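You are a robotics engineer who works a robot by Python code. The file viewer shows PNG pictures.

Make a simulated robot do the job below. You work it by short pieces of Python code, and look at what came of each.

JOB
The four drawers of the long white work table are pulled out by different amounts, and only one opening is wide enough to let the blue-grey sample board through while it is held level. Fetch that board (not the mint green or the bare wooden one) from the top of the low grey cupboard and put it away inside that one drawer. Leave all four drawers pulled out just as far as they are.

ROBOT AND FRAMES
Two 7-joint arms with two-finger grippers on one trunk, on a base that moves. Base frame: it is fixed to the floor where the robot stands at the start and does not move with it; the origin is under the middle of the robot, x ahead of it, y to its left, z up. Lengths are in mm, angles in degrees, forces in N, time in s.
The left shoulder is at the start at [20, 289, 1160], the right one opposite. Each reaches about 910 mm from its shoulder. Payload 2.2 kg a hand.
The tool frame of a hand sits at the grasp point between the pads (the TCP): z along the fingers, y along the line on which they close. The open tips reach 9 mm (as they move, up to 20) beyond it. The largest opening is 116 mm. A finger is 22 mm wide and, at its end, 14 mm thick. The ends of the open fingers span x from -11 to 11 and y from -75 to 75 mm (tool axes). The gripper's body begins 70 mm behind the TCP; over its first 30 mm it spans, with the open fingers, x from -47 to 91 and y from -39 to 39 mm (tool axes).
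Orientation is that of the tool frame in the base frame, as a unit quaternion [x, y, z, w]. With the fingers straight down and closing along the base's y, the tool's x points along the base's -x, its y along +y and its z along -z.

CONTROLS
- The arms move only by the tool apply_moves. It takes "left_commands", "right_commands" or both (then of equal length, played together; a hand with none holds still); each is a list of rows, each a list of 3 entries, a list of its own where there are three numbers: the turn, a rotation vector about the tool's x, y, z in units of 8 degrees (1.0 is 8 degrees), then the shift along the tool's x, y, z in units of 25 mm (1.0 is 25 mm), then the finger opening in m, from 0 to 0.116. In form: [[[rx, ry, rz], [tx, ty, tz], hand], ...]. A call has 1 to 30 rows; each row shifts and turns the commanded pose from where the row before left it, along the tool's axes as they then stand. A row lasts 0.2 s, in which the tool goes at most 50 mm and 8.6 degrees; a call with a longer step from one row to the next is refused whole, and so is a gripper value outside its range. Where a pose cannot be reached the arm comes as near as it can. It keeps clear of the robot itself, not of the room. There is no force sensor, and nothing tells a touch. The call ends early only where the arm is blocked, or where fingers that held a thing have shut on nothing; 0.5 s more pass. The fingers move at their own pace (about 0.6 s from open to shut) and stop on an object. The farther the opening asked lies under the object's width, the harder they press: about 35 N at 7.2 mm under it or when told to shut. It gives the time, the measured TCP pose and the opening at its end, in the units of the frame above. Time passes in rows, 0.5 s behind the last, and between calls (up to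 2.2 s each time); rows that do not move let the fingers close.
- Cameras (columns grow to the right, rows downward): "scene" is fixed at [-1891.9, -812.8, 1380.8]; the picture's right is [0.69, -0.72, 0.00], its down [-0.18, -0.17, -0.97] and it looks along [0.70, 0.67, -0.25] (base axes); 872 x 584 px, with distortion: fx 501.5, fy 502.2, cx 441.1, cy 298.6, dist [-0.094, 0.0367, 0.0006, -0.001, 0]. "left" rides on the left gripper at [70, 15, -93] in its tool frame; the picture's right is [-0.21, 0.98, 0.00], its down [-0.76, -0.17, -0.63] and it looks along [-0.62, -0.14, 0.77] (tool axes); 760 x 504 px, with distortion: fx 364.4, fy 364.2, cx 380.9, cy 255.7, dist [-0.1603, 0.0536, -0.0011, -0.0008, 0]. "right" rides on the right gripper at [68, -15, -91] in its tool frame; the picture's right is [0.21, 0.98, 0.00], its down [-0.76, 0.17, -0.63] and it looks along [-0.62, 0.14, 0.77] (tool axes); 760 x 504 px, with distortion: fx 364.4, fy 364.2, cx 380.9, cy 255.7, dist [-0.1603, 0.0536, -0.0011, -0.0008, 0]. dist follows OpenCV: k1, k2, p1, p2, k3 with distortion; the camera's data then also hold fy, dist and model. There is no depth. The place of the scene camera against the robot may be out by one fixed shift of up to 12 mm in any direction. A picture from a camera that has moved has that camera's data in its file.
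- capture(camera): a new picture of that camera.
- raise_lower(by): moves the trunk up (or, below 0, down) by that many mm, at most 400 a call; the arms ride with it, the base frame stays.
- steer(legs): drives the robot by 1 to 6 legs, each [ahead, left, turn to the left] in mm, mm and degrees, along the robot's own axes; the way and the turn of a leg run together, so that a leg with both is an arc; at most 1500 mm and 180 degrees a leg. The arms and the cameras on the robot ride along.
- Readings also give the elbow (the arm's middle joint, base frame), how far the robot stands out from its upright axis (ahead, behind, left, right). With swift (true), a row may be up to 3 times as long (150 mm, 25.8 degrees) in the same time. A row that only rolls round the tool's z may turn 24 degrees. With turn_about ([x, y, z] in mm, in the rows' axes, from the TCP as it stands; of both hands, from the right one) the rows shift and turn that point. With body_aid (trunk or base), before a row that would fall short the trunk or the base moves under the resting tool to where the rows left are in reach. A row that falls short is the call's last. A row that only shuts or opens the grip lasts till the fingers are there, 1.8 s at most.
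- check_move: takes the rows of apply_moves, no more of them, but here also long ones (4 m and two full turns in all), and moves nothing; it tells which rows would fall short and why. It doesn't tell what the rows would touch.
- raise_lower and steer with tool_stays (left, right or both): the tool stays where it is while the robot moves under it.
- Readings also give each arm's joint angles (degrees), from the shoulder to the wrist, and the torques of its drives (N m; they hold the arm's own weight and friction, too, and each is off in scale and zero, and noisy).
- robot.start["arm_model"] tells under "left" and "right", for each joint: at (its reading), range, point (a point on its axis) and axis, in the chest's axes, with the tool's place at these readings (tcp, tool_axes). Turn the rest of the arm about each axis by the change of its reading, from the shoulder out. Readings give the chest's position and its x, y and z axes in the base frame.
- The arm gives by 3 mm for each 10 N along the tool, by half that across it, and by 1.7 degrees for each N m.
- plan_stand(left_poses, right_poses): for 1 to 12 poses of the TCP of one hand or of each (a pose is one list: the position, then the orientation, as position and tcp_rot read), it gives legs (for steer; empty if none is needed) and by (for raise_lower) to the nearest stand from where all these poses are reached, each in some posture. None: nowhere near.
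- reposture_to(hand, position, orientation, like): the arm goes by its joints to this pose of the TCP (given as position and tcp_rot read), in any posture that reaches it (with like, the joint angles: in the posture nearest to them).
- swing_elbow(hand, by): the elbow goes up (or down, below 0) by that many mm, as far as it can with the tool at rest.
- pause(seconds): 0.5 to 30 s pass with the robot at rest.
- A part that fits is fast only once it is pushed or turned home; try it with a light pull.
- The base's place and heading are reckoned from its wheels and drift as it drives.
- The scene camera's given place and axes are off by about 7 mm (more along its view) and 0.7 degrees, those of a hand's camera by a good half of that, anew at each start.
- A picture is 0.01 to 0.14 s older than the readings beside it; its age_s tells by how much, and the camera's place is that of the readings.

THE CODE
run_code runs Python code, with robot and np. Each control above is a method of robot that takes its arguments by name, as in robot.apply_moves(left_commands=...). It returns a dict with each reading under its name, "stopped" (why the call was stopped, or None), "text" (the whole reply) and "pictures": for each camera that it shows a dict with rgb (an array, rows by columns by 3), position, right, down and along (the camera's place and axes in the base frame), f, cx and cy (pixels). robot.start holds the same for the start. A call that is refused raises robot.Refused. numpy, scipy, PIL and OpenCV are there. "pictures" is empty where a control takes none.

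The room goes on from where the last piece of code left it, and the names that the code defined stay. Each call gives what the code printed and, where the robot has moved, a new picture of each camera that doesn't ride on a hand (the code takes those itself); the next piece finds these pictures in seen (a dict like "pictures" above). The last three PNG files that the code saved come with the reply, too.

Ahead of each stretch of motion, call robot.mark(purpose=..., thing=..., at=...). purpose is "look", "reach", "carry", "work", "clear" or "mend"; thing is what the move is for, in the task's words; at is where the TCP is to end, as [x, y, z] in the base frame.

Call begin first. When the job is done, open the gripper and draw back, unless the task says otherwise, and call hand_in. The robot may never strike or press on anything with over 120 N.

Request:
begin()

```text
The code runs in /workdir/runs/start0.
time: 0.0
left_position: [502.8, 63.2, 1166.6]
left_tcp_rot: [0.0, 1.0, 0.0, -0.001]
left_grip_width: 114.4
left_joint angles: [151.5, -7.2, 27.9, 82.1, -7.7, -69.5, 30.6]
left_joint torques: [24.89, 7.1, 2.15, -5.14, 0.16, 0.09, -0.11]
left_elbow: [219.8, 229.3, 1462.9]
right_position: [365.3, -303.5, 1118.7]
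right_tcp_rot: [0.0, 1.0, 0.0, -0.001]
right_grip_width: 114.6
right_joint angles: [170.0, 32.0, 19.6, 124.8, -38.5, -62.1, 37.4]
right_joint torques: [11.07, -5.04, 6.59, -6.11, 0.22, 0.14, -0.12]
right_elbow: [101.7, -473.9, 1466.6]
trunk travel left (down, up): [-304.0, 186.0]
robot x, y, heading: [-1.5, 1.1, -0.1]
stands out: [556.0, 275.0, 350.0, 553.0]
chest position: [3.5, -2.7, 1159.6]
chest axes: [[1.0, 0.0, -0.0033], [0.0, 1.0, 0.002], [0.0033, -0.002, 1.0]]
at 0 s; pictures: scene
```

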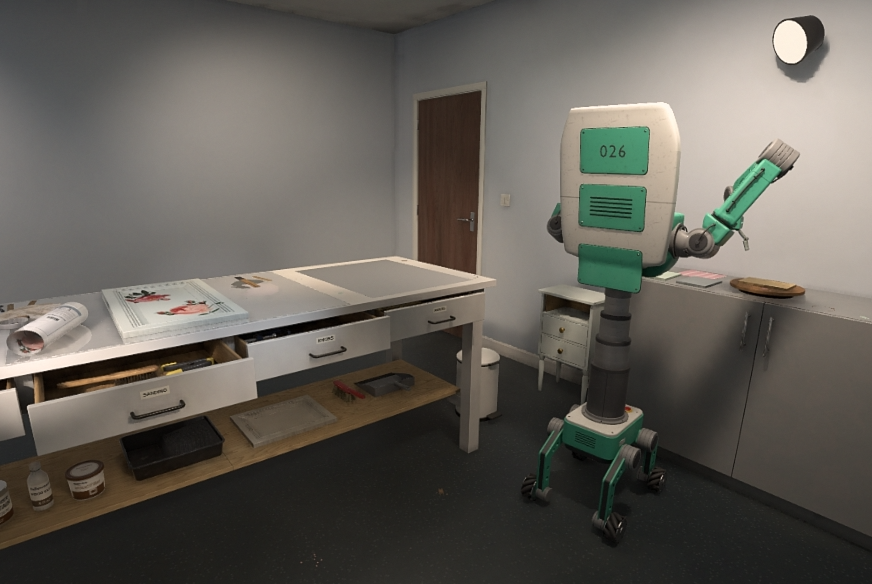

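```python
import cv2, json
from PIL import Image
print(robot.start.keys())
print(robot.start['text'])
print(robot.start['arm_model'])
P={}
for c in ['scene','left','right']:
    r=robot.capture(camera=c)
    p=r['pictures'][c]; P[c]=p
    print({k:v for k,v in p.items() if k!='rgb'})
    im=Image.fromarray(p['rgb'])
    if c=='scene': im=im.resize((im.width*2,im.height*2),Image.LANCZOS)
    im.save(f'{c}0.png')
```

```text
dict_keys(['stopped', 'text', 'time', 'left_position', 'left_tcp_rot', 'left_grip_width', 'left_joint angles', 'left_joint torques', 'left_elbow', 'right_position', 'right_tcp_rot', 'right_grip_width', 'right_joint angles', 'right_joint torques', 'right_elbow', 'trunk travel left (down, up)', 'robot x, y, heading', 'stands out', 'chest position', 'chest axes', 'pictures', 'arm_model'])
time: 0.0
left_position: [502.8, 63.2, 1166.6]
left_tcp_rot: [0.0, 1.0, 0.0, -0.001]
left_grip_width: 114.4
left_joint angles: [151.5, -7.2, 27.9, 82.1, -7.7, -69.5, 30.6]
left_joint torques: [24.89, 7.1, 2.15, -5.14, 0.16, 0.09, -0.11]
left_elbow: [219.8, 229.3, 1462.9]
right_position: [365.3, -303.5, 1118.7]
right_tcp_rot: [0.0, 1.0, 0.0, -0.001]
right_grip_width: 114.6
right_joint angles: [170.0, 32.0, 19.6, 124.8, -38.5, -62.1, 37.4]
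right_joint torques: [11.07, -5.04, 6.59, -6.11, 0.22, 0.14, -0.12]
right_elbow: [101.7, -473.9, 1466.6]
trunk travel left (down, up): [-304.0, 186.0]
robot x, y, heading: [-1.5, 1.1, -0.1]
stands out: [556.0, 275.0, 350.0, 553.0]
chest position: [3.5, -2.7, 1159.6]
chest axes: [[1.0, 0.0, -0.0033], [0.0, 1.0, 0.002], [0.0033, -0.002, 1.0]]
{'left': {'at': [151.53, -7.16, 27.89, 82.07, -7.75, -69.51, 30.59], 'range': [[-66.0, 170.0], [-23.0, 147.0], [-147.0, 147.0], [2.0, 144.0], [-164.0, 164.0], [-115.0, 115.0], [-172.0, 172.0]], 'point': [[16.2, 217.9, 0.7], [16.2, 290.9, 0.5], [67.6, 277.4, 96.0], [210.8, 231.6, 304.0], [309.1, 178.4, 296.1], [493.8, 69.3, 217.4], [494.1, 69.1, 162.4]], 'axis': [[0.0, -1.0, 0.002], [-0.8806, 0.0009, 0.4739], [-0.4702, 0.1229, -0.874], [0.4642, 0.8767, -0.1264], [-0.8084, 0.4776, 0.3441], [-0.5088, -0.8609, -0.0002], [-0.0056, 0.0031, 1.0]], 'slides': [False, False, False, False, False, False, False], 'tcp': [494.9, 68.6, 9.8], 'tool_axes': [[-1.0, -0.0001, -0.0056], [-0.0001, 1.0, -0.0031], [0.0056, -0.0031, -1.0]]}, 'right': {'at': [170.05, 31.98, 19.61, 124.79, -38.54, -62.11, 37.36], 'range': [[-66.0, 170.0], [-23.0, 147.0], [-147.0, 147.0], [2.0, 144.0], [-164.0, 164.0], [-115.0, 115.0], [-172.0, 172.0]], 'point': [[16.2, -213.4, 1.5], [16.2, -286.3, 1.7], [31.9, -344.0, 93.1], [98.6, -469.6, 306.8], [195.2, -420.5, 278.5], [356.3, -298.3, 172.2], [356.6, -298.4, 117.2]], 'axis': [[0.0, -1.0, 0.002], [0.9855, -0.0003, -0.1696], [0.1439, -0.5279, 0.837], [-0.2461, 0.8002, 0.547], [0.7051, 0.535, -0.4654], [0.6069, -0.7948, 0.0057], [0.0055, -0.0029, -1.0]], 'slides': [False, False, False, False, False, False, False], 'tcp': [357.4, -298.9, -35.4], 'tool_axes': [[-1.0, 0.0, -0.0055], [0.0, 1.0, -0.0029], [0.0055, -0.0029, -1.0]]}}
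{'position': array([-1891.9,  -812.8,  1380.8]), 'right': array([ 0.6927, -0.7212,  0.    ]), 'down': array([-0.1781, -0.1711, -0.969 ]), 'along': array([ 0.6989,  0.6713, -0.247 ]), 'f': 501.5, 'cx': 441.1, 'cy': 298.6, 'fy': 502.2, 'dist': array([-0.094 ,  0.0367,  0.0006, -0.001 ,  0.    ]), 'model': 'radial', 'age_s': 0.024}
{'position': array([ 433.8,   80.2, 1258.4]), 'right': array([0.2144, 0.9767, 0.0011]), 'down': array([ 0.7566, -0.1668,  0.6322]), 'along': array([ 0.6177, -0.1346, -0.7748]), 'f': 364.4, 'cx': 380.9, 'cy': 255.7, 'fy': 364.2, 'dist': array([-0.1603,  0.0536, -0.0011, -0.0008,  0.    ]), 'model': 'radial', 'age_s': 0.051}
{'position': array([ 296.8, -318.4, 1208.9]), 'right': array([-0.2145,  0.9767,  0.0018]), 'down': array([0.7566, 0.165 , 0.6327]), 'along': array([ 0.6177,  0.1371, -0.7744]), 'f': 364.4, 'cx': 380.9, 'cy': 255.7, 'fy': 364.2, 'dist': array([-0.1603,  0.0536, -0.0011, -0.0008,  0.    ]), 'model': 'radial', 'age_s': 0.042}
at 0 s; pictures: scene0.png, left0.png, right0.png
```

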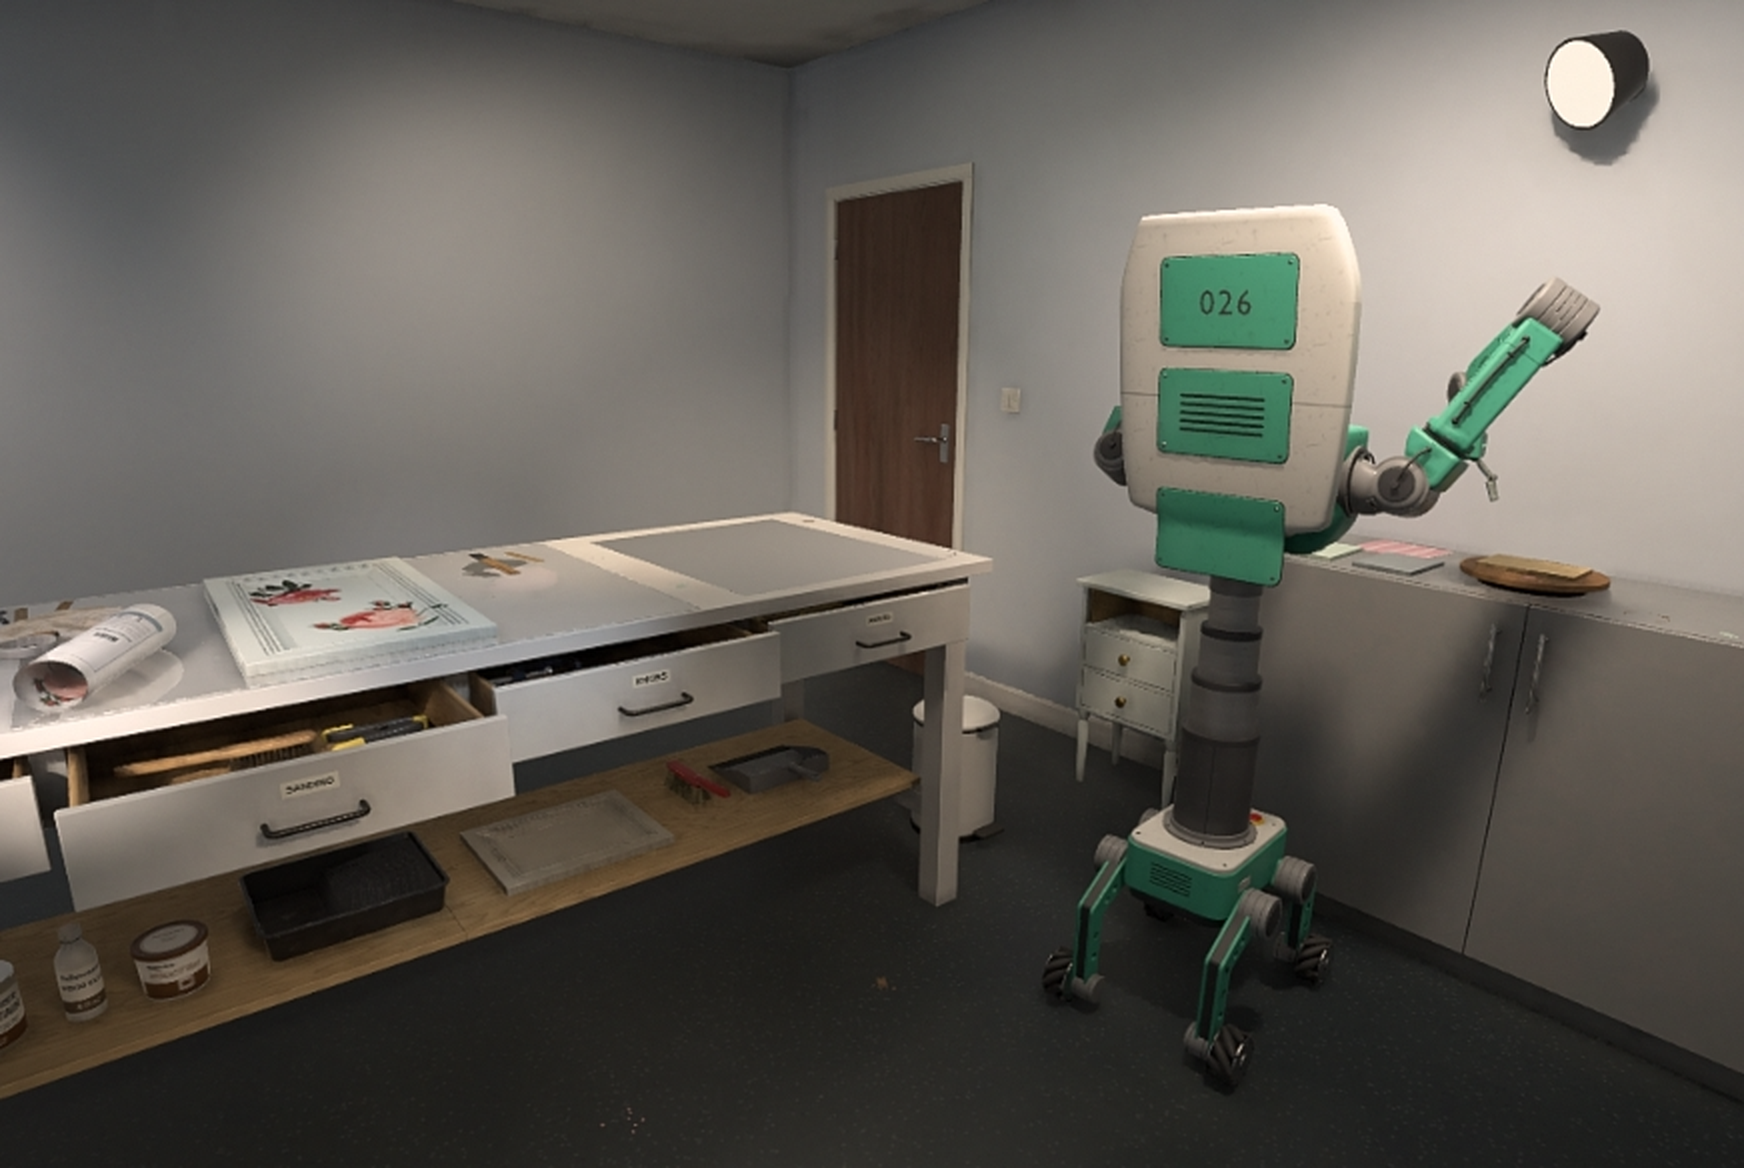

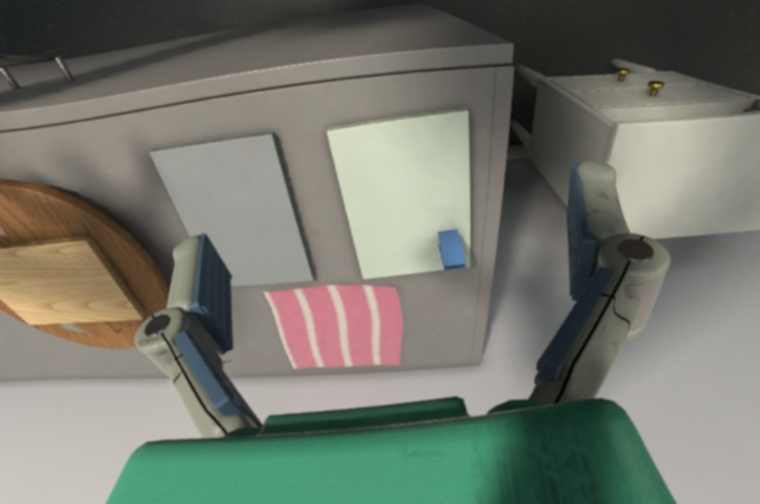

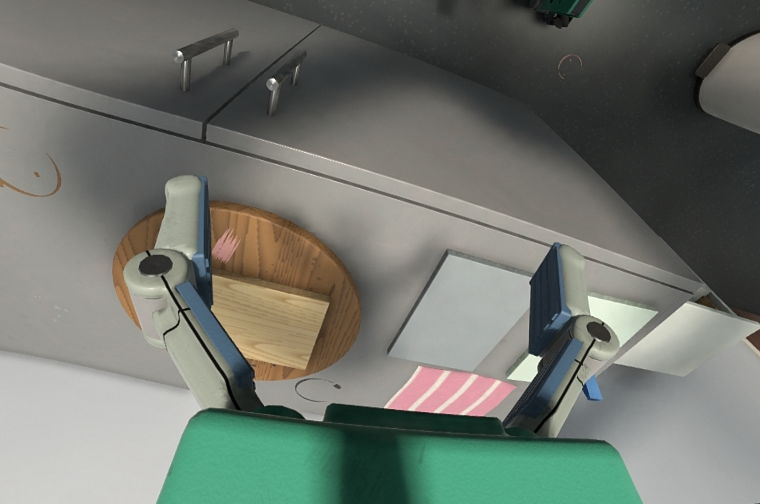

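```python
from scipy.spatial.transform import Rotation as R
np.set_printoptions(precision=1,suppress=True)
def K(p): return np.array([[p['f'],0,p['cx']],[0,p.get('fy',p['f']),p['cy']],[0,0,1]])
def ray(p,u,v):
    n=cv2.undistortPointsIter(np.array([[[u,v]]],float),K(p),np.array(p['dist']),None,None,(cv2.TERM_CRITERIA_COUNT|cv2.TERM_CRITERIA_EPS,100,1e-9))[0,0]
    d=n[0]*np.array(p['right'])+n[1]*np.array(p['down'])+np.array(p['along'])
    return np.array(p['position'],float),d/np.linalg.norm(d)
def onz(p,u,v,z):
    o,d=ray(p,u,v); return o+d*(z-o[2])/d[2]
def onplane(p,u,v,n,c):
    o,d=ray(p,u,v); n=np.array(n,float); return o+d*(c-o@n)/(d@n)
def proj(p,X):
    X=np.atleast_2d(np.array(X,float))-p['position']
    c=np.stack([X@p['right'],X@p['down'],X@p['along']],1)
    return cv2.projectPoints(c,np.zeros(3),np.zeros(3),K(p),np.array(p['dist']))[0][:,0]
def tri(*obs):
    A=np.zeros((3,3));b=np.zeros(3);rs=[]
    for p,u,v in obs:
        o,d=ray(p,u,v);M=np.eye(3)-np.outer(d,d);A+=M;b+=M@o;rs.append((o,M))
    X=np.linalg.solve(A,b)
    return X,[round(float(np.linalg.norm(M@(X-o))),1) for o,M in rs]
from PIL import ImageDraw
def crop(p,box,s,name,step=20,pts=None,gain=1.0):
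    a=p['rgb']
    if gain!=1.0: a=(255*(a/255.)**(1/gain)).astype(np.uint8)
    im=Image.fromarray(a).crop(box).resize(((box[2]-box[0])*s,(box[3]-box[1])*s),Image.BICUBIC)
    d=ImageDraw.Draw(im)
    for x in range((box[0]//step+1)*step,box[2],step):
        X=(x-box[0]+.5)*s; d.line([X,0,X,8],fill=(255,255,0)); d.text((X+2,8),str(x),fill=(255,255,0))
    for y in range((box[1]//step+1)*step,box[3],step):
        Y=(y-box[1]+.5)*s; d.line([0,Y,8,Y],fill=(255,255,0)); d.text((10,Y-4),str(y),fill=(255,255,0))
    if pts is not None:
        for u,v in pts:
            X=(u-box[0]+.5)*s;Y=(v-box[1]+.5)*s; d.ellipse([X-3,Y-3,X+3,Y+3],outline=(255,0,0))
    im.save(name)
crop(P['left'],(130,90,350,310),5,'a.png')
crop(P['right'],(370,220,590,400),5,'b.png')
crop(P['scene'],(640,250,820,320),8,'c.png',10)
```

```text
at 0 s; pictures: a.png, b.png, c.png
```

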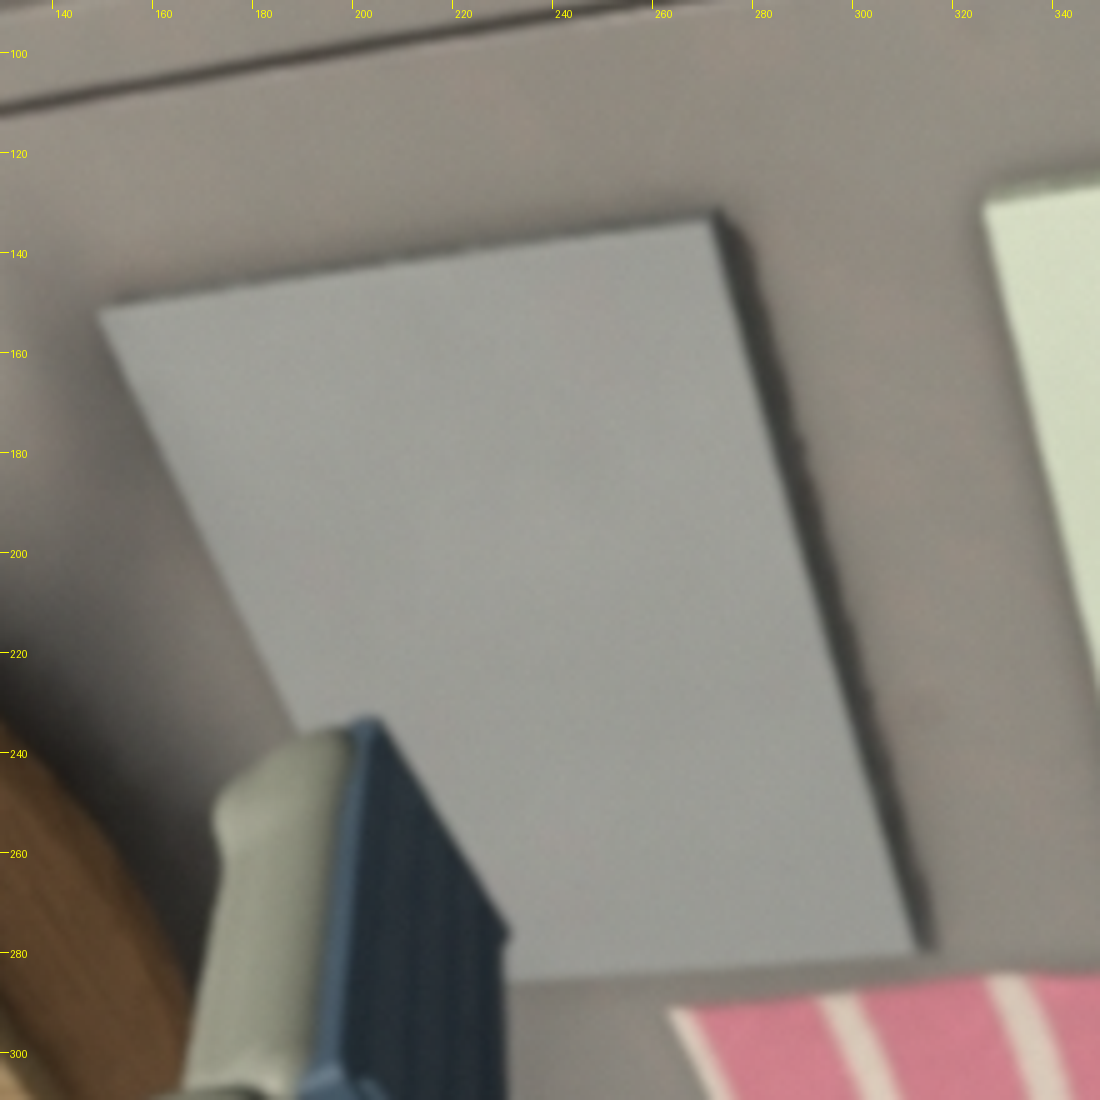

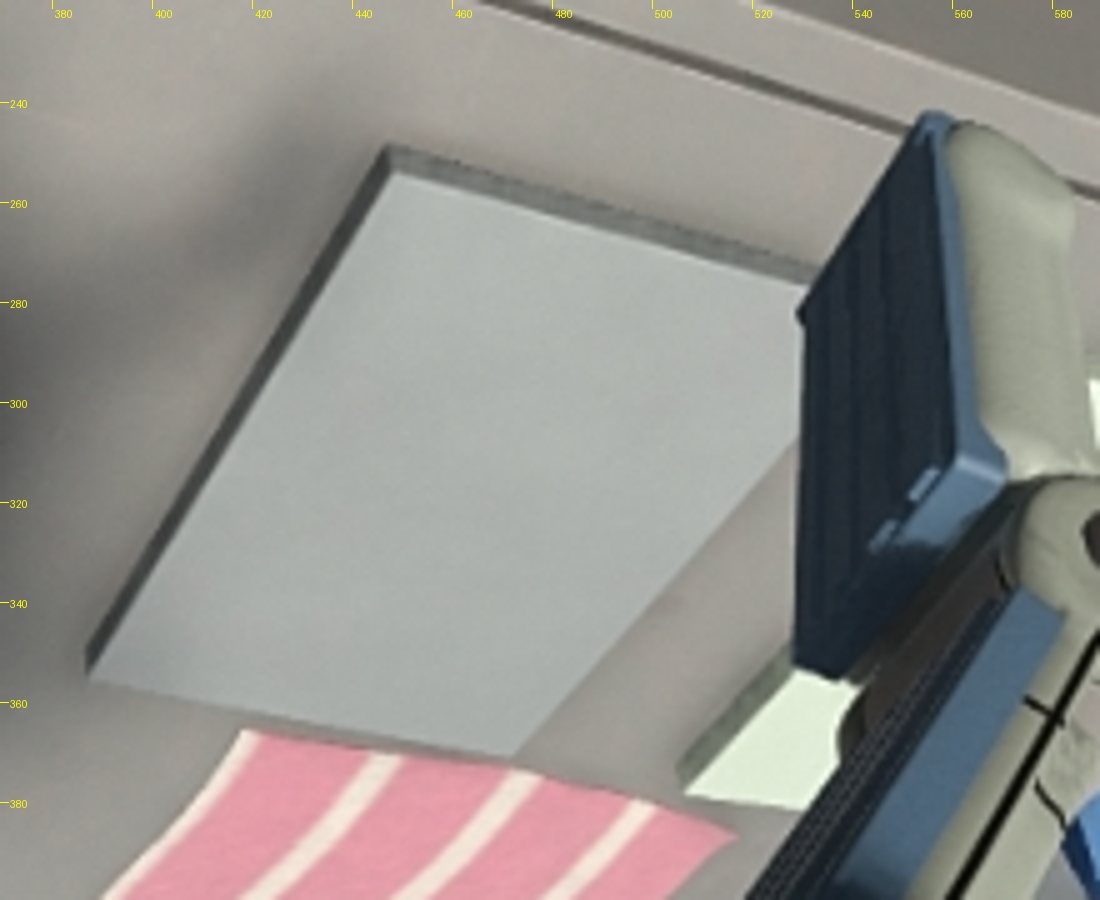

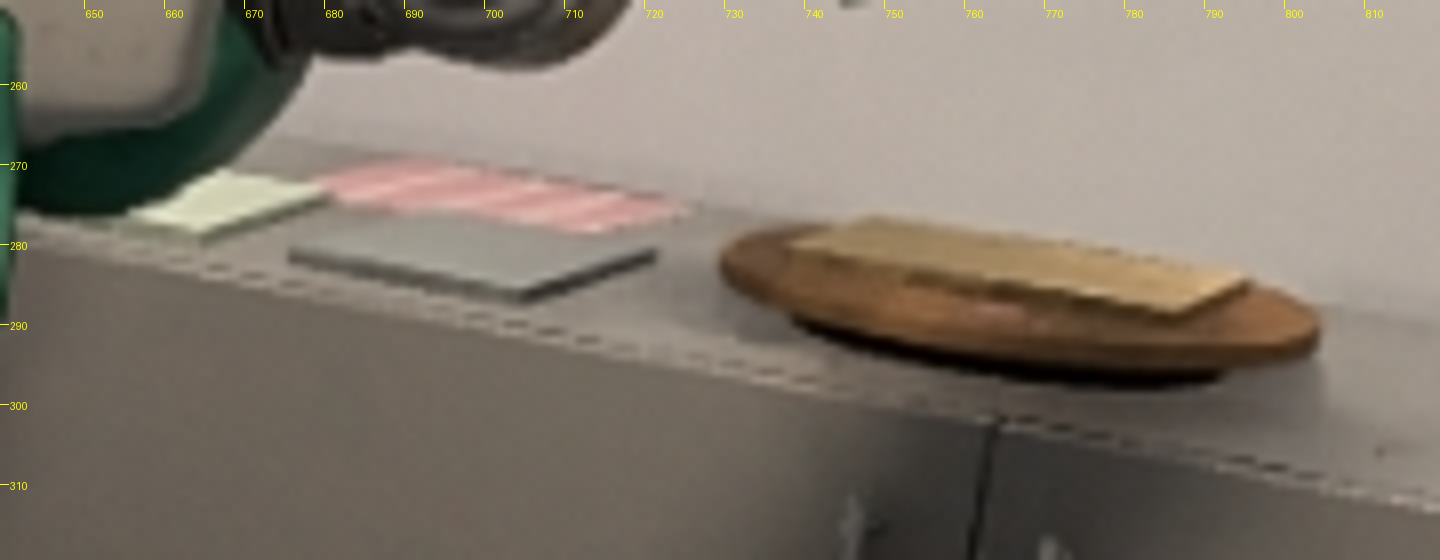

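```python
L,Rr,S=P['left'],P['right'],P['scene']
print('near right',tri((L,149,151.8),(Rr,448.4,253.6)), tri((L,149,151.8),(Rr,448.4,253.6),(S,704.5,286)))
print('far left',tri((L,312.8,280),(Rr,472,370.7)))
print('pink',tri((L,263.5,291),(Rr,418.3,365.5)))
print('mint far right',tri((L,362,278),(Rr,506.5,378)))
for z in [880,890,900,910]:
    print(z,[onz(L,*q,z) for q in [(149,151.8),(271.3,133.5),(312.8,280)]],[onz(Rr,*q,z) for q in [(448.4,253.6),(387.3,355.3),(472,370.7)]])
crop(L,(300,20,540,140),5,'a.png')
crop(Rr,(140,80,380,230),5,'b.png')
crop(S,(0,280,290,480),6,'c.png',10,gain=1.4)
```

```text
near right (array([ 520.9, -194.1,  905. ]), [0.0, 0.0]) (array([ 521.2, -186.2,  894.8]), [12.5, 7.6, 18.5])
far left (array([737.3, -79. , 901.5]), [2.1, 2.1])
pink (array([ 750.8, -160.3,  892.7]), [1.8, 1.8])
mint far right (array([748.7, -13.9, 900.8]), [1.8, 1.8])
880 [array([ 527.1, -213.5,  880. ]), array([544. , -64.4, 880. ]), array([758.3, -90. , 880. ])] [array([ 539.3, -183.9,  880. ]), array([ 748.9, -208.5,  880. ]), array([764.4, -62.8, 880. ])]
890 [array([ 524.6, -205.7,  890. ]), array([541.1, -60.6, 890. ]), array([749.7, -85.5, 890. ])] [array([ 531.9, -187.9,  890. ]), array([ 735.2, -211.8,  890. ]), array([750.2, -70.6, 890. ])]
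900 [array([ 522.1, -198. ,  900. ]), array([538.2, -56.8, 900. ]), array([741.2, -81. , 900. ])] [array([ 524.5, -192. ,  900. ]), array([ 721.4, -215.1,  900. ]), array([736. , -78.3, 900. ])]
910 [array([ 519.7, -190.2,  910. ]), array([535.3, -53. , 910. ]), array([732.6, -76.5, 910. ])] [array([ 517.2, -196.1,  910. ]), array([ 707.7, -218.5,  910. ]), array([721.8, -86.1, 910. ])]
at 0 s; pictures: a.png, b.png, c.png
```

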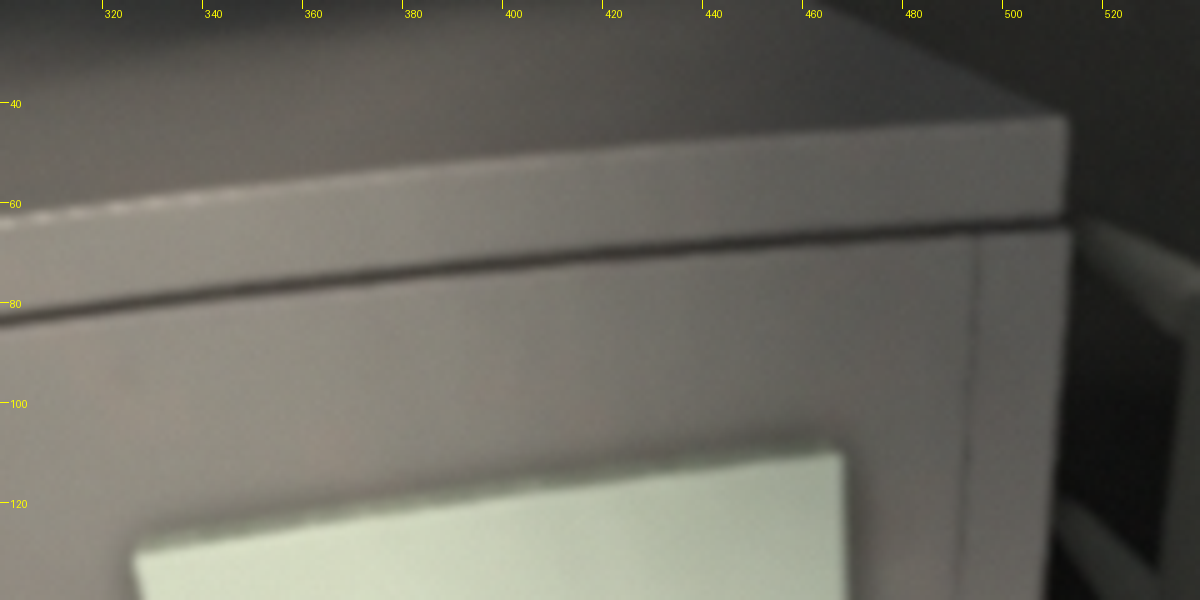

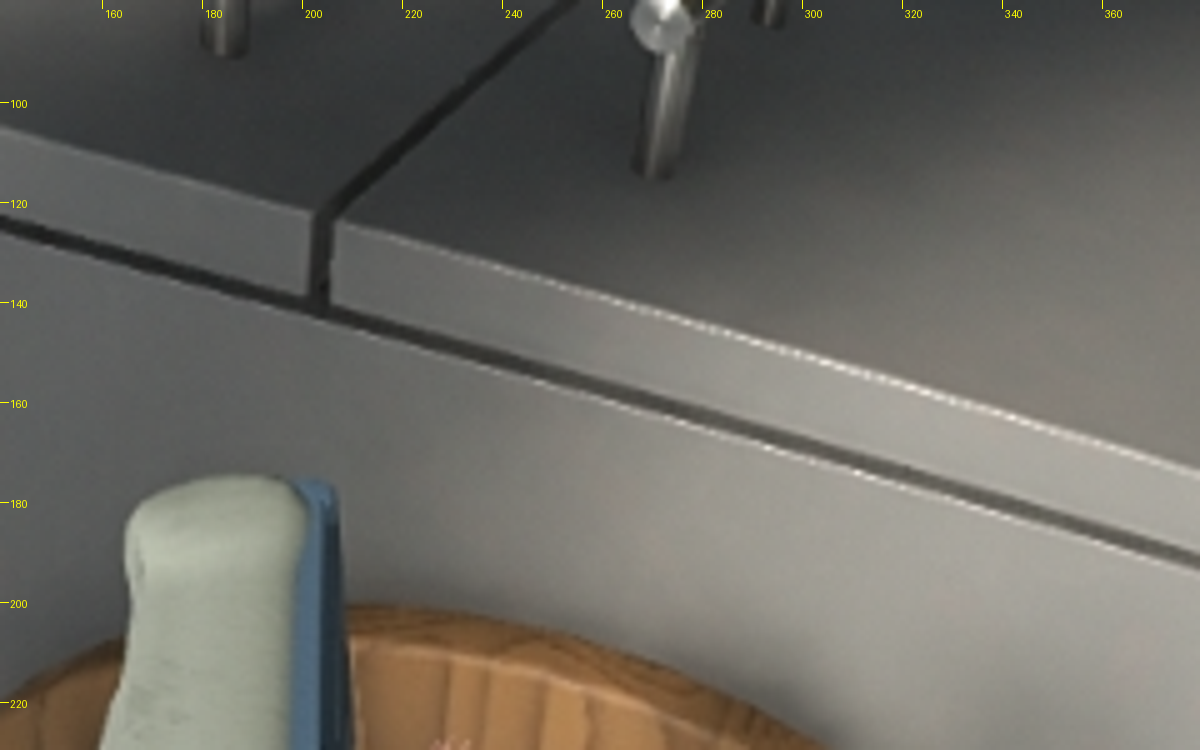

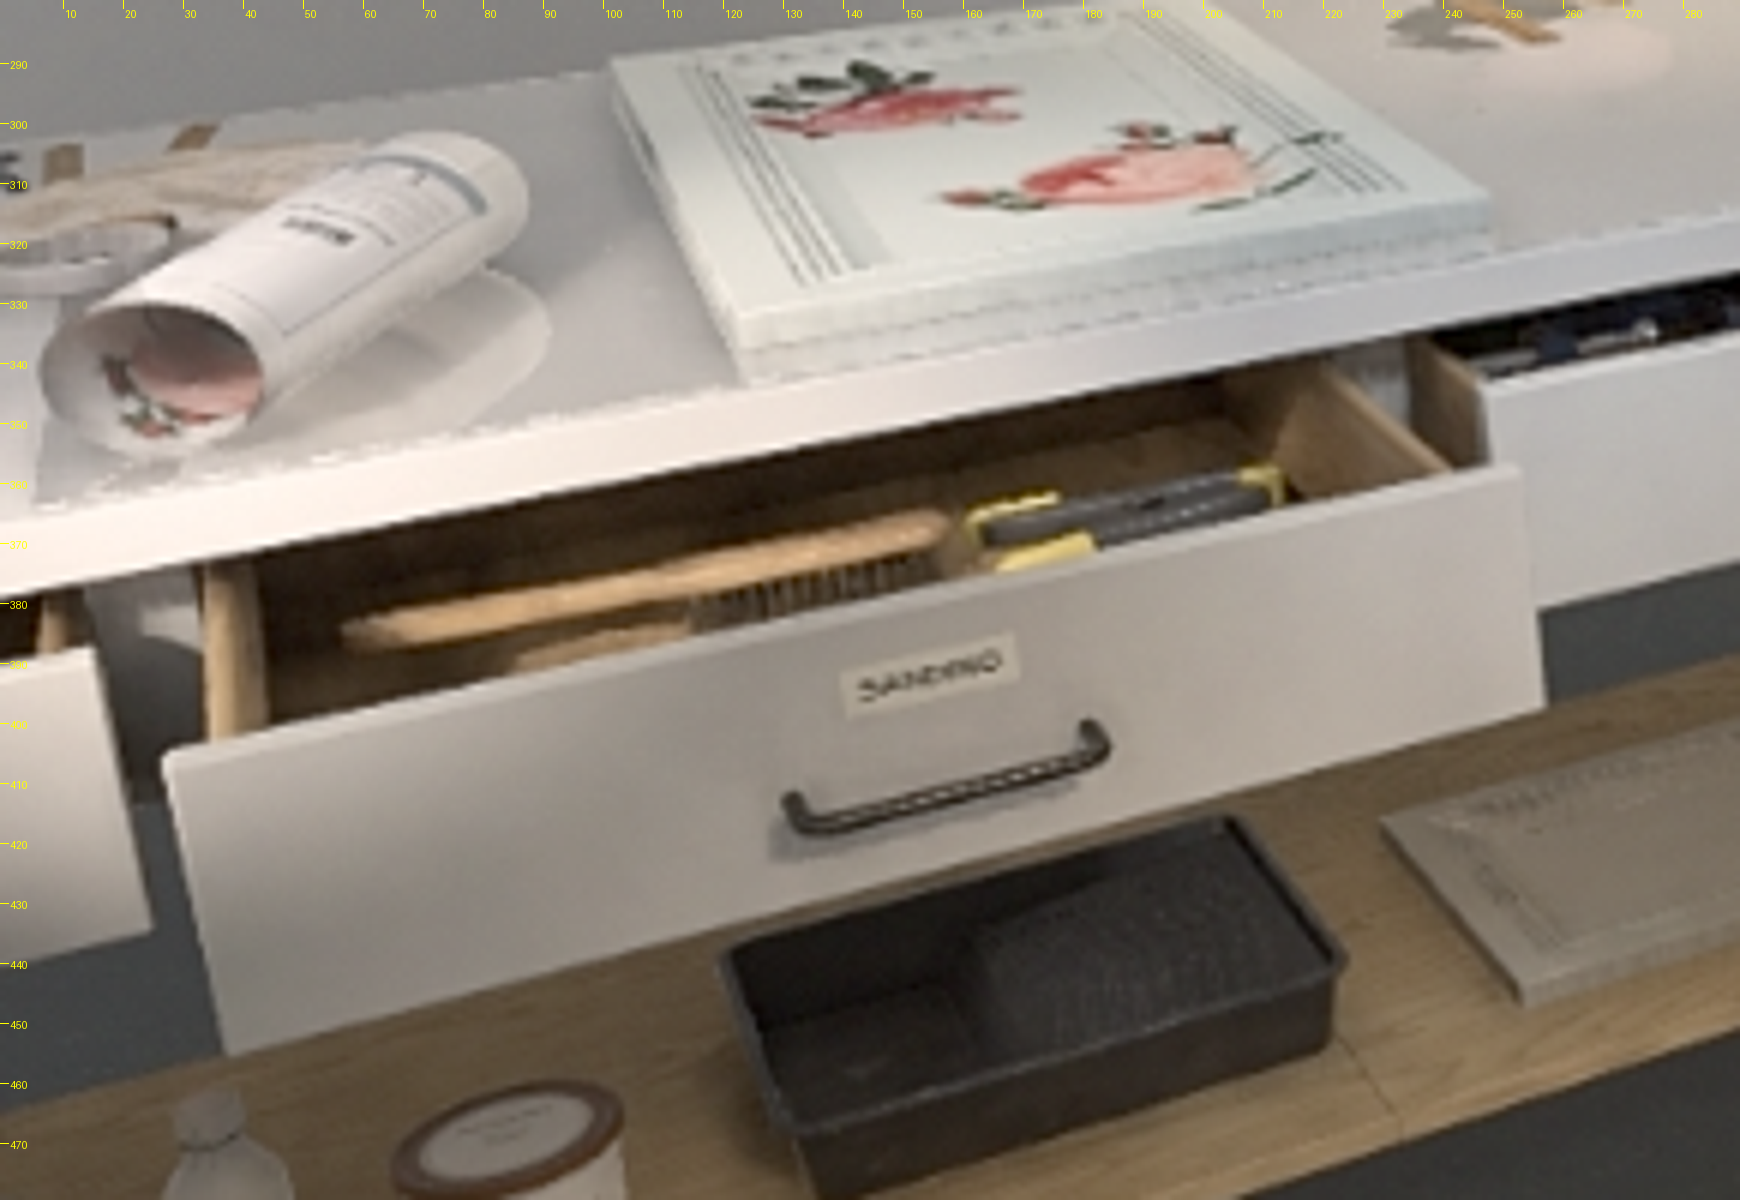

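```python
print('edge L',[onz(L,*q,893) for q in [(300,64),(400,52.3),(512.5,43)]])
print('gap L',[onz(L,*q,893) for q in [(130,111),(300,83.6),(400,72.3),(512.5,63.5)]])
print('edge R',[onz(Rr,*q,893) for q in [(140,104.5),(204,122.5),(300,150),(379,173.5),(522,220),(589,243)]])
print('back L',[onz(L,*q,893) for q in [(482,364),(250,375),(50,379)]])
print('pink',[onz(L,*q,893) for q in [(263.5,291),(398,286),(401,365),(294,368)]])
print('mint',[onz(L,*q,903) for q in [(326.5,130),(467.5,110),(470,267),(362,278)]])
print('turntable',[onz(Rr,*q,915) for q in [(360,310),(345,350),(300,375),(330,250),(260,212)]])
# thickness
o,d=ray(Rr,447,248.5)
X=onz(Rr,448.4,253.6,903)
for t in [6,8,9,10,12]: print(t,proj(Rr,X-[0,0,t]), proj(Rr,onz(Rr,387.3,355.3,903)-[0,0,t]))
crop(S,(220,240,520,400),6,'a.png',10,gain=1.4)
crop(S,(380,330,520,470),8,'b.png',10,gain=1.6)
```

```text
edge L [array([482.3,  -7.5, 893. ]), array([493.2,  85.7, 893. ]), array([504.3, 189.4, 893. ])]
gap L [array([ 477.9, -197.8,  893. ]), array([499.5, -13.4, 893. ]), array([510.8,  82.3, 893. ]), array([522.7, 188.8, 893. ])]
edge R [array([ 424.5, -509.7,  893. ]), array([ 431.6, -451.1,  893. ]), array([ 442. , -362.1,  893. ]), array([ 450.5, -285.9,  893. ]), array([ 469. , -126.4,  893. ]), array([479.6, -32.8, 893. ])]
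back L [array([1006.3,  138.8,  893. ]), array([ 953. , -282.5,  893. ]), array([ 905.5, -741.2,  893. ])]
pink [array([ 752.8, -161.5,  893. ]), array([783.4,  28.3, 893. ]), array([974.1,  -1.8, 893. ]), array([ 945. , -190.5,  893. ])]
mint [array([547.2,   0.2, 903. ]), array([556.4, 140.2, 903. ]), array([760.8, 128. , 903. ]), array([749.1, -14.2, 903. ])]
turntable [array([ 618.2, -272.8,  915. ]), array([ 701.3, -278.3,  915. ]), array([ 778.4, -334. ,  915. ]), array([ 535. , -319.3,  915. ]), array([ 502.9, -391.9,  915. ])]
6 [[447.6 250.2]] [[387.2 351.8]]
8 [[447.3 249. ]] [[387.2 350.7]]
9 [[447.2 248.5]] [[387.2 350.1]]
10 [[447.1 247.9]] [[387.2 349.6]]
12 [[446.8 246.8]] [[387.2 348.4]]
at 0 s; pictures: a.png, b.png
```

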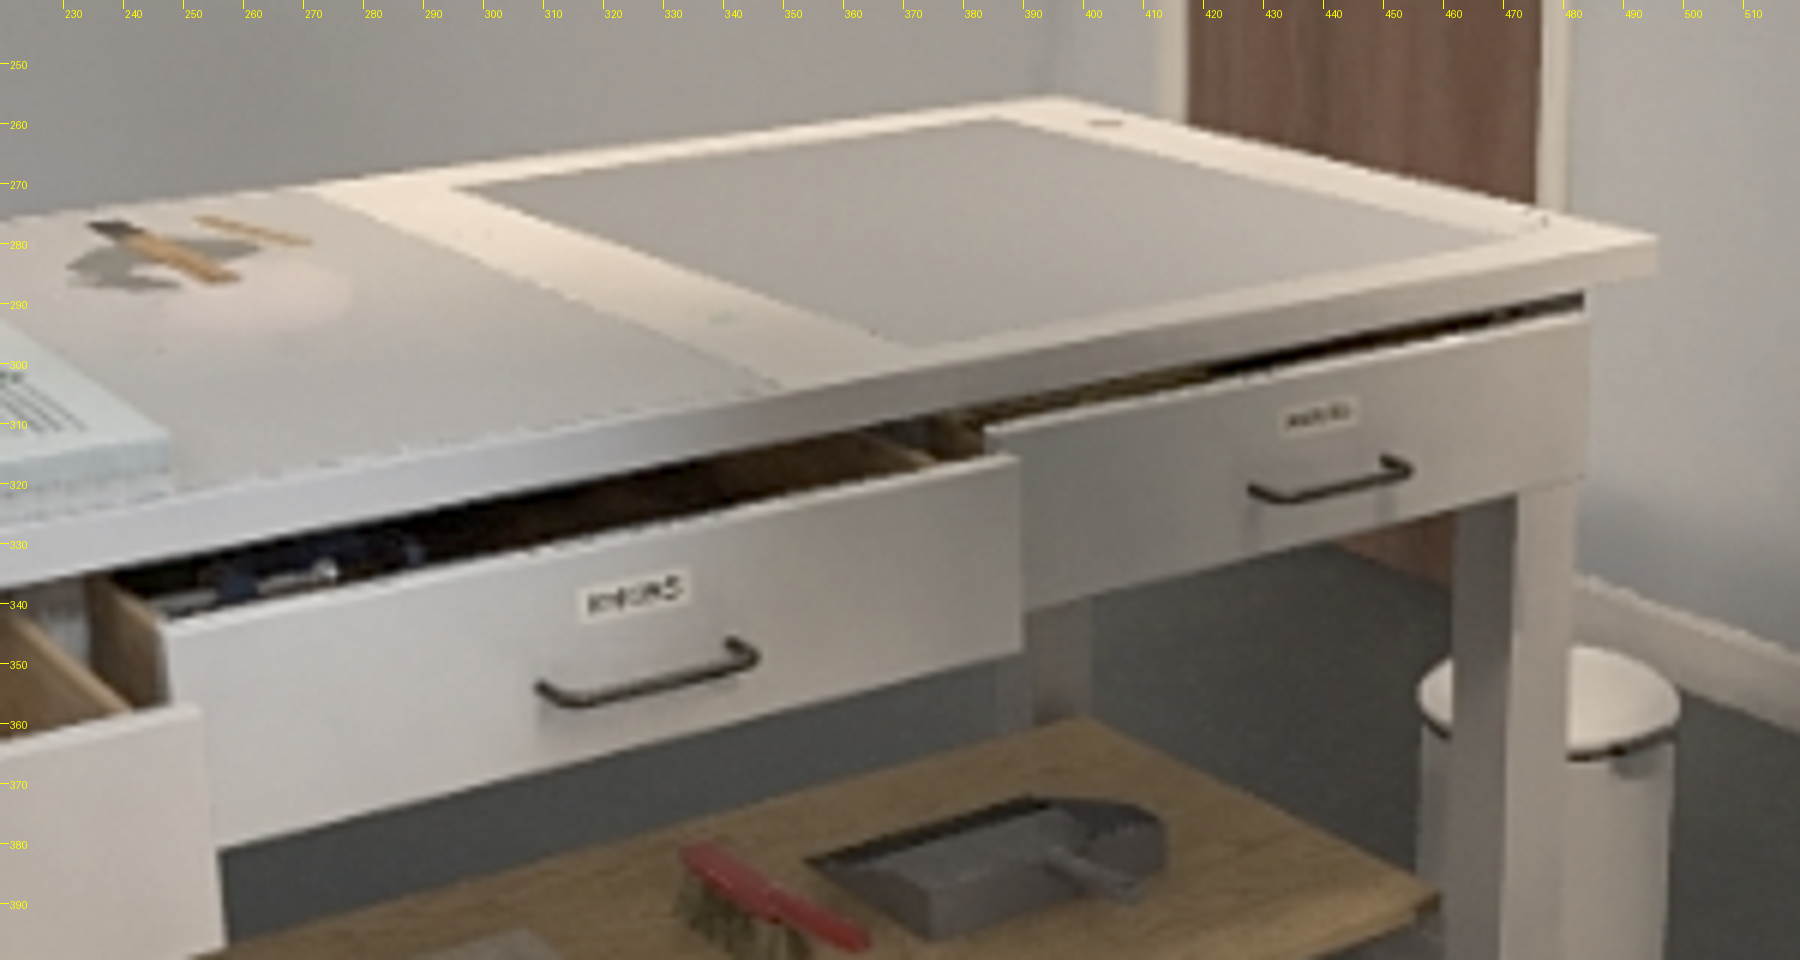

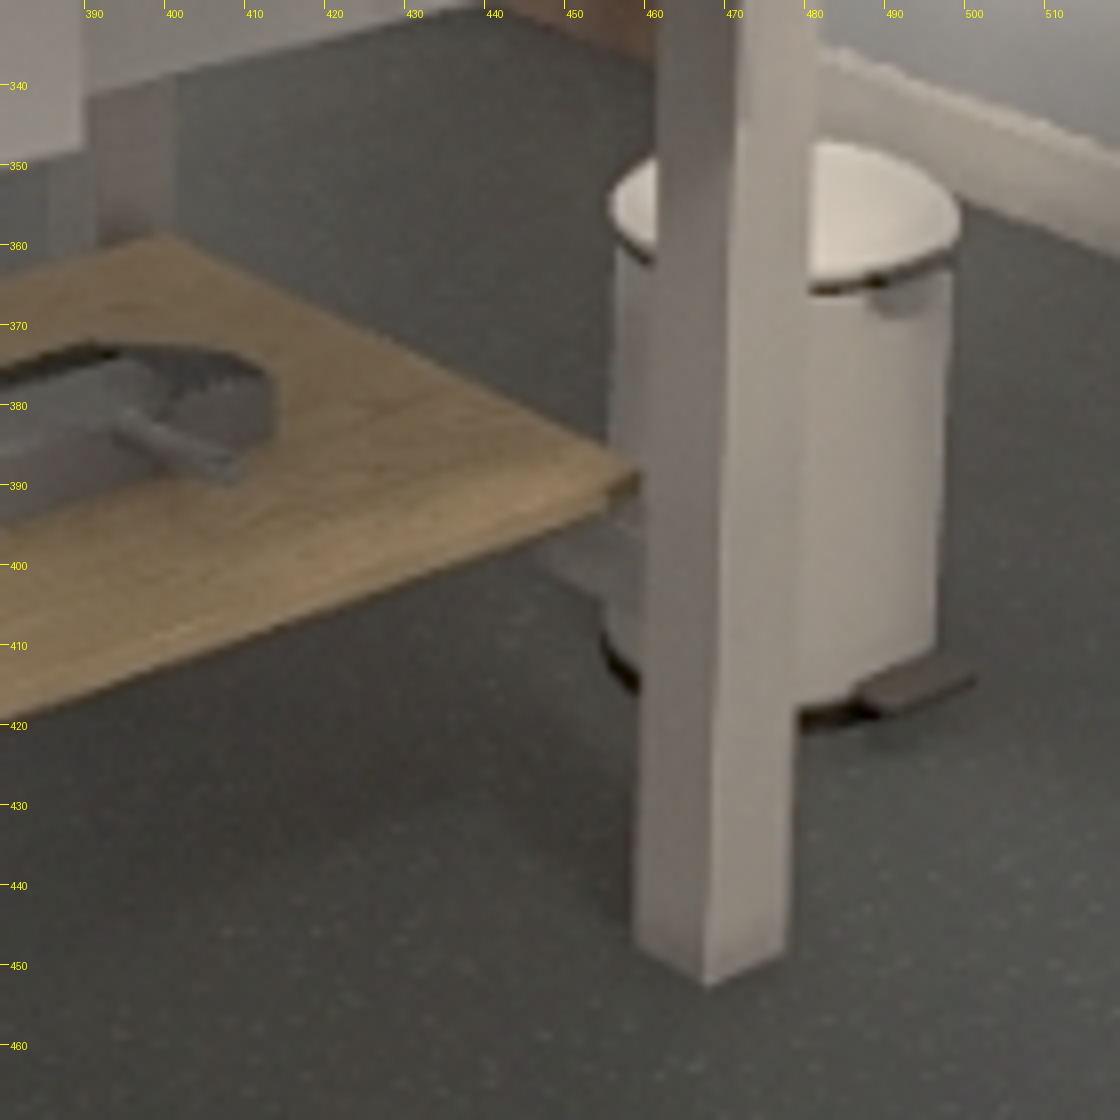

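```python
th=np.radians(-6.5)
ex=np.array([np.cos(th),np.sin(th),0]);ey=np.array([-np.sin(th),np.cos(th),0]);ez=np.array([0,0,1.])
def rm(X): return np.array([X@ex,X@ey,X[2]])
def bs(a,b,c): return a*ex+b*ey+c*ez
print('leg',[rm(onz(S,*q,0)) for q in [(458.5,447.5),(467.7,452.8),(477.5,448.5)]])
print('cup base',[rm(onz(S,*q,0)) for q in [(680,470),(860,555)]])
for z in [840,860,880,900,920]:
    print(z,[rm(onz(S,*q,z)) for q in [(495.5,278.7),(351,304.5),(220,326.5),(124,343.5),(0,365.5),(395,255)]])
```

```text
leg [array([-247.9,  694.5,    0. ]), array([-245.9,  626.4,    0. ]), array([-179.4,  624.2,    0. ])]
cup base [array([ 424. , -162.8,    0. ]), array([ 389. , -887.3,    0. ])]
840 [array([ 49.2, 752.9, 840. ]), array([-787.5,  775.7,  840. ]), array([-1313.5,   809.5,   840. ]), array([-1625.2,   820.2,   840. ]), array([-1953.7,   831.2,   840. ]), array([  77.3, 1707.7,  840. ])]
860 [array([-18.8, 687.3, 860. ]), array([-824.5,  709.2,  860. ]), array([-1331. ,   741.8,   860. ]), array([-1631.2,   752.1,   860. ]), array([-1947.6,   762.7,   860. ]), array([   8.4, 1606.7,  860. ])]
880 [array([-86.7, 621.6, 880. ]), array([-861.5,  642.7,  880. ]), array([-1348.6,   674.1,   880. ]), array([-1637.2,   683.9,   880. ]), array([-1941.4,   694.2,   880. ]), array([ -60.6, 1505.8,  880. ])]
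900 [array([-154.6,  556. ,  900. ]), array([-898.5,  576.2,  900. ]), array([-1366.1,   606.3,   900. ]), array([-1643.2,   615.8,   900. ]), array([-1935.3,   625.6,   900. ]), array([-129.6, 1404.9,  900. ])]
920 [array([-222.6,  490.4,  920. ]), array([-935.5,  509.8,  920. ]), array([-1383.6,   538.6,   920. ]), array([-1649.2,   547.7,   920. ]), array([-1929.1,   557.1,   920. ]), array([-198.6, 1303.9,  920. ])]
at 0 s; pictures: none, as the robot has not moved
```

```python
from scipy.optimize import least_squares
def adj(p,rv,dt=(0,0,0)):
    q=dict(p); M=R.from_rotvec(rv).as_matrix()
    for k in ['right','down','along']: q[k]=M@p[k]
    q['position']=p['position']+np.array(dt); return q
known=[((521.5,-194.5,903),(704.5,285.7)),((537,-55.7,903),(675.5,280.6)),((717.5,-216,903),(721.3,280.6)),((431.6,-451.1,893),(763.3,302.7))]
lines=[(ex,(495.5,278.7),(0,365.5)),(ex,(495.5,284.5),(0,379)),(ey,(495.5,278.7),(395,255)),(ex,(395,255),(0,303.5)),(ez,(467.7,452.8),(472.3,323)),(ex,(26.5,406),(252.7,357.3)),(ex,(37.5,455.3),(257,397.3)),(ex,(455,394),(0,549)),(ez,(763.3,302.7),(731.5,476)),(ez,(395,35),(395.5,250))]
def res(x):
    q=adj(S,x[:3],x[3:6]); r=[]
    for X,uv in known: r+=list((proj(q,X)[0]-uv)/1.0)
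    for dvec,a,b in lines:
        da=ray(q,*a)[1];db=ray(q,*b)[1];n=np.cross(da,db)
        r.append(n@dvec*500/1.0)
    r+=list(x[3:6]/8)+list(x[:3]/0.012)
    return r
sol=least_squares(res,np.zeros(6),x_scale=[.01]*3+[10]*3);print(np.degrees(sol.x[:3]).round(2).tolist(),sol.x[3:],np.array(res(sol.x)))
SADJ=sol.x; S2=adj(S,SADJ[:3],SADJ[3:])
print('leg',[rm(onz(S2,*q,0)) for q in [(458.5,447.5),(467.7,452.8),(477.5,448.5)]])
for z in [880,900,920]:
    print(z,[rm(onz(S2,*q,z)) for q in [(495.5,278.7),(351,304.5),(220,326.5),(124,343.5),(0,365.5),(395,255)]])
```

```text
[-0.55, -0.59, -0.27] [ 2.2 -2.9 -1.3] [ 0.6  0.4  0.3  0.2  0.3  0.2 -0.8 -0.6  0.6 -1.  -0.2 -0.7 -0.3 -0.5
 -0.1  1.  -0.7  0.3  0.3 -0.4 -0.2 -0.8 -0.9 -0.4]
leg [array([-219.5,  675.5,    0. ]), array([-217.1,  608. ,    0. ]), array([-149.6,  606.4,    0. ])]
880 [array([-55.8, 621. , 880. ]), array([-854. ,  616.4,  880. ]), array([-1341.5,   630.8,   880. ]), array([-1625.3,   630.9,   880. ]), array([-1920.3,   630.9,   880. ]), array([ -49.9, 1477.1,  880. ])]
900 [array([-125. ,  555.1,  900. ]), array([-891.3,  550.7,  900. ]), array([-1359.2,   564.5,   900. ]), array([-1631.7,   564.7,   900. ]), array([-1914.9,   564.6,   900. ]), array([-119.4, 1376.9,  900. ])]
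920 [array([-194.3,  489.2,  920. ]), array([-928.5,  485. ,  920. ]), array([-1377. ,   498.2,   920. ]), array([-1638.1,   498.4,   920. ]), array([-1909.5,   498.4,   920. ]), array([-188.9, 1276.8,  920. ])]
at 0 s; pictures: none, as the robot has not moved
```

```python
print('top underside',[rm(onplane(S2,*q,ey,570)) for q in [(495.5,284.5),(0,379),(0,365.5)]])
for z in [830,840,850,860]:
    print(z)
    for nm,qs in [('d4',[(383.5,310.5),(484,291.5)]),('d3',[(246.5,343.5),(389,315.3)]),('d2',[(26.5,406),(252.7,357.3)]),('d1',[(15,387.5)]),('d2 sides',[(36,373),(38,402),(219,340),(240,357)])]:
        print('  ',nm,[rm(onz(S2,*q,z)) for q in qs])
    y=rm(onz(S2,252.7,357.3,z))[1]
    print('   bottom',[rm(onplane(S2,*q,ey,y)) for q in [(37.5,455.3),(257,397.3)]])
crop(S,(20,325,260,415),8,'a.png',10,gain=1.9)
```

```text
top underside [array([-107.8,  570. ,  867.4]), array([-1921.2,   570. ,   862.7]), array([-1915.4,   570. ,   898.4])]
830
   d4 [array([-703.4,  619.8,  830. ]), array([-139.8,  612.6,  830. ])]
   d3 [array([-1283.4,   555. ,   830. ]), array([-724.8,  548.7,  830. ])]
   d2 [array([-1871.7,   424. ,   830. ]), array([-1311.7,   419.1,   830. ])]
   d1 [array([-1895.9,   575.9,   830. ])]
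   d2 sides [array([-1849.7,   663.5,   830. ]), array([-1848.8,   434.1,   830. ]), array([-1345.4,   645. ,   830. ]), array([-1341.9,   444.7,   830. ])]
   bottom [array([-1871.5,   419.1,   697.8]), array([-1309.8,   419.1,   697.3])]
840
   d4 [array([-723. ,  589.9,  840. ]), array([-169.8,  582.8,  840. ])]
   d3 [array([-1292.6,   526.2,   840. ]), array([-744.1,  520.1,  840. ])]
   d2 [array([-1870.2,   397.6,   840. ]), array([-1320.3,   392.8,   840. ])]
   d1 [array([-1893.9,   546.8,   840. ])]
   d2 sides [array([-1848.5,   632.8,   840. ]), array([-1847.6,   407.5,   840. ]), array([-1353.4,   614.6,   840. ]), array([-1349.9,   418. ,   840. ])]
   bottom [array([-1869.9,   392.8,   710.2]), array([-1318.5,   392.8,   709.7])]
850
   d4 [array([-742.7,  560. ,  850. ]), array([-199.7,  553. ,  850. ])]
   d3 [array([-1301.7,   497.5,   850. ]), array([-763.4,  491.5,  850. ])]
   d2 [array([-1868.6,   371.3,   850. ]), array([-1329. ,   366.5,   850. ])]
   d1 [array([-1891.9,   517.7,   850. ])]
   d2 sides [array([-1847.4,   602.1,   850. ]), array([-1846.5,   381. ,   850. ]), array([-1361.4,   584.2,   850. ]), array([-1358. ,   391.2,   850. ])]
   bottom [array([-1868.3,   366.5,   722.6]), array([-1327.1,   366.5,   722.2])]
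860
   d4 [array([-762.4,  530.1,  860. ]), array([-229.7,  523.2,  860. ])]
   d3 [array([-1310.8,   468.8,   860. ]), array([-782.7,  462.8,  860. ])]
   d2 [array([-1867. ,   344.9,   860. ]), array([-1337.6,   340.3,   860. ])]
   d1 [array([-1889.9,   488.6,   860. ])]
   d2 sides [array([-1846.2,   571.4,   860. ]), array([-1845.3,   354.4,   860. ]), array([-1369.4,   553.8,   860. ]), array([-1366.1,   364.5,   860. ])]
   bottom [array([-1866.8,   340.3,   735.1]), array([-1335.8,   340.3,   734.6])]
at 0 s; pictures: a.png
```

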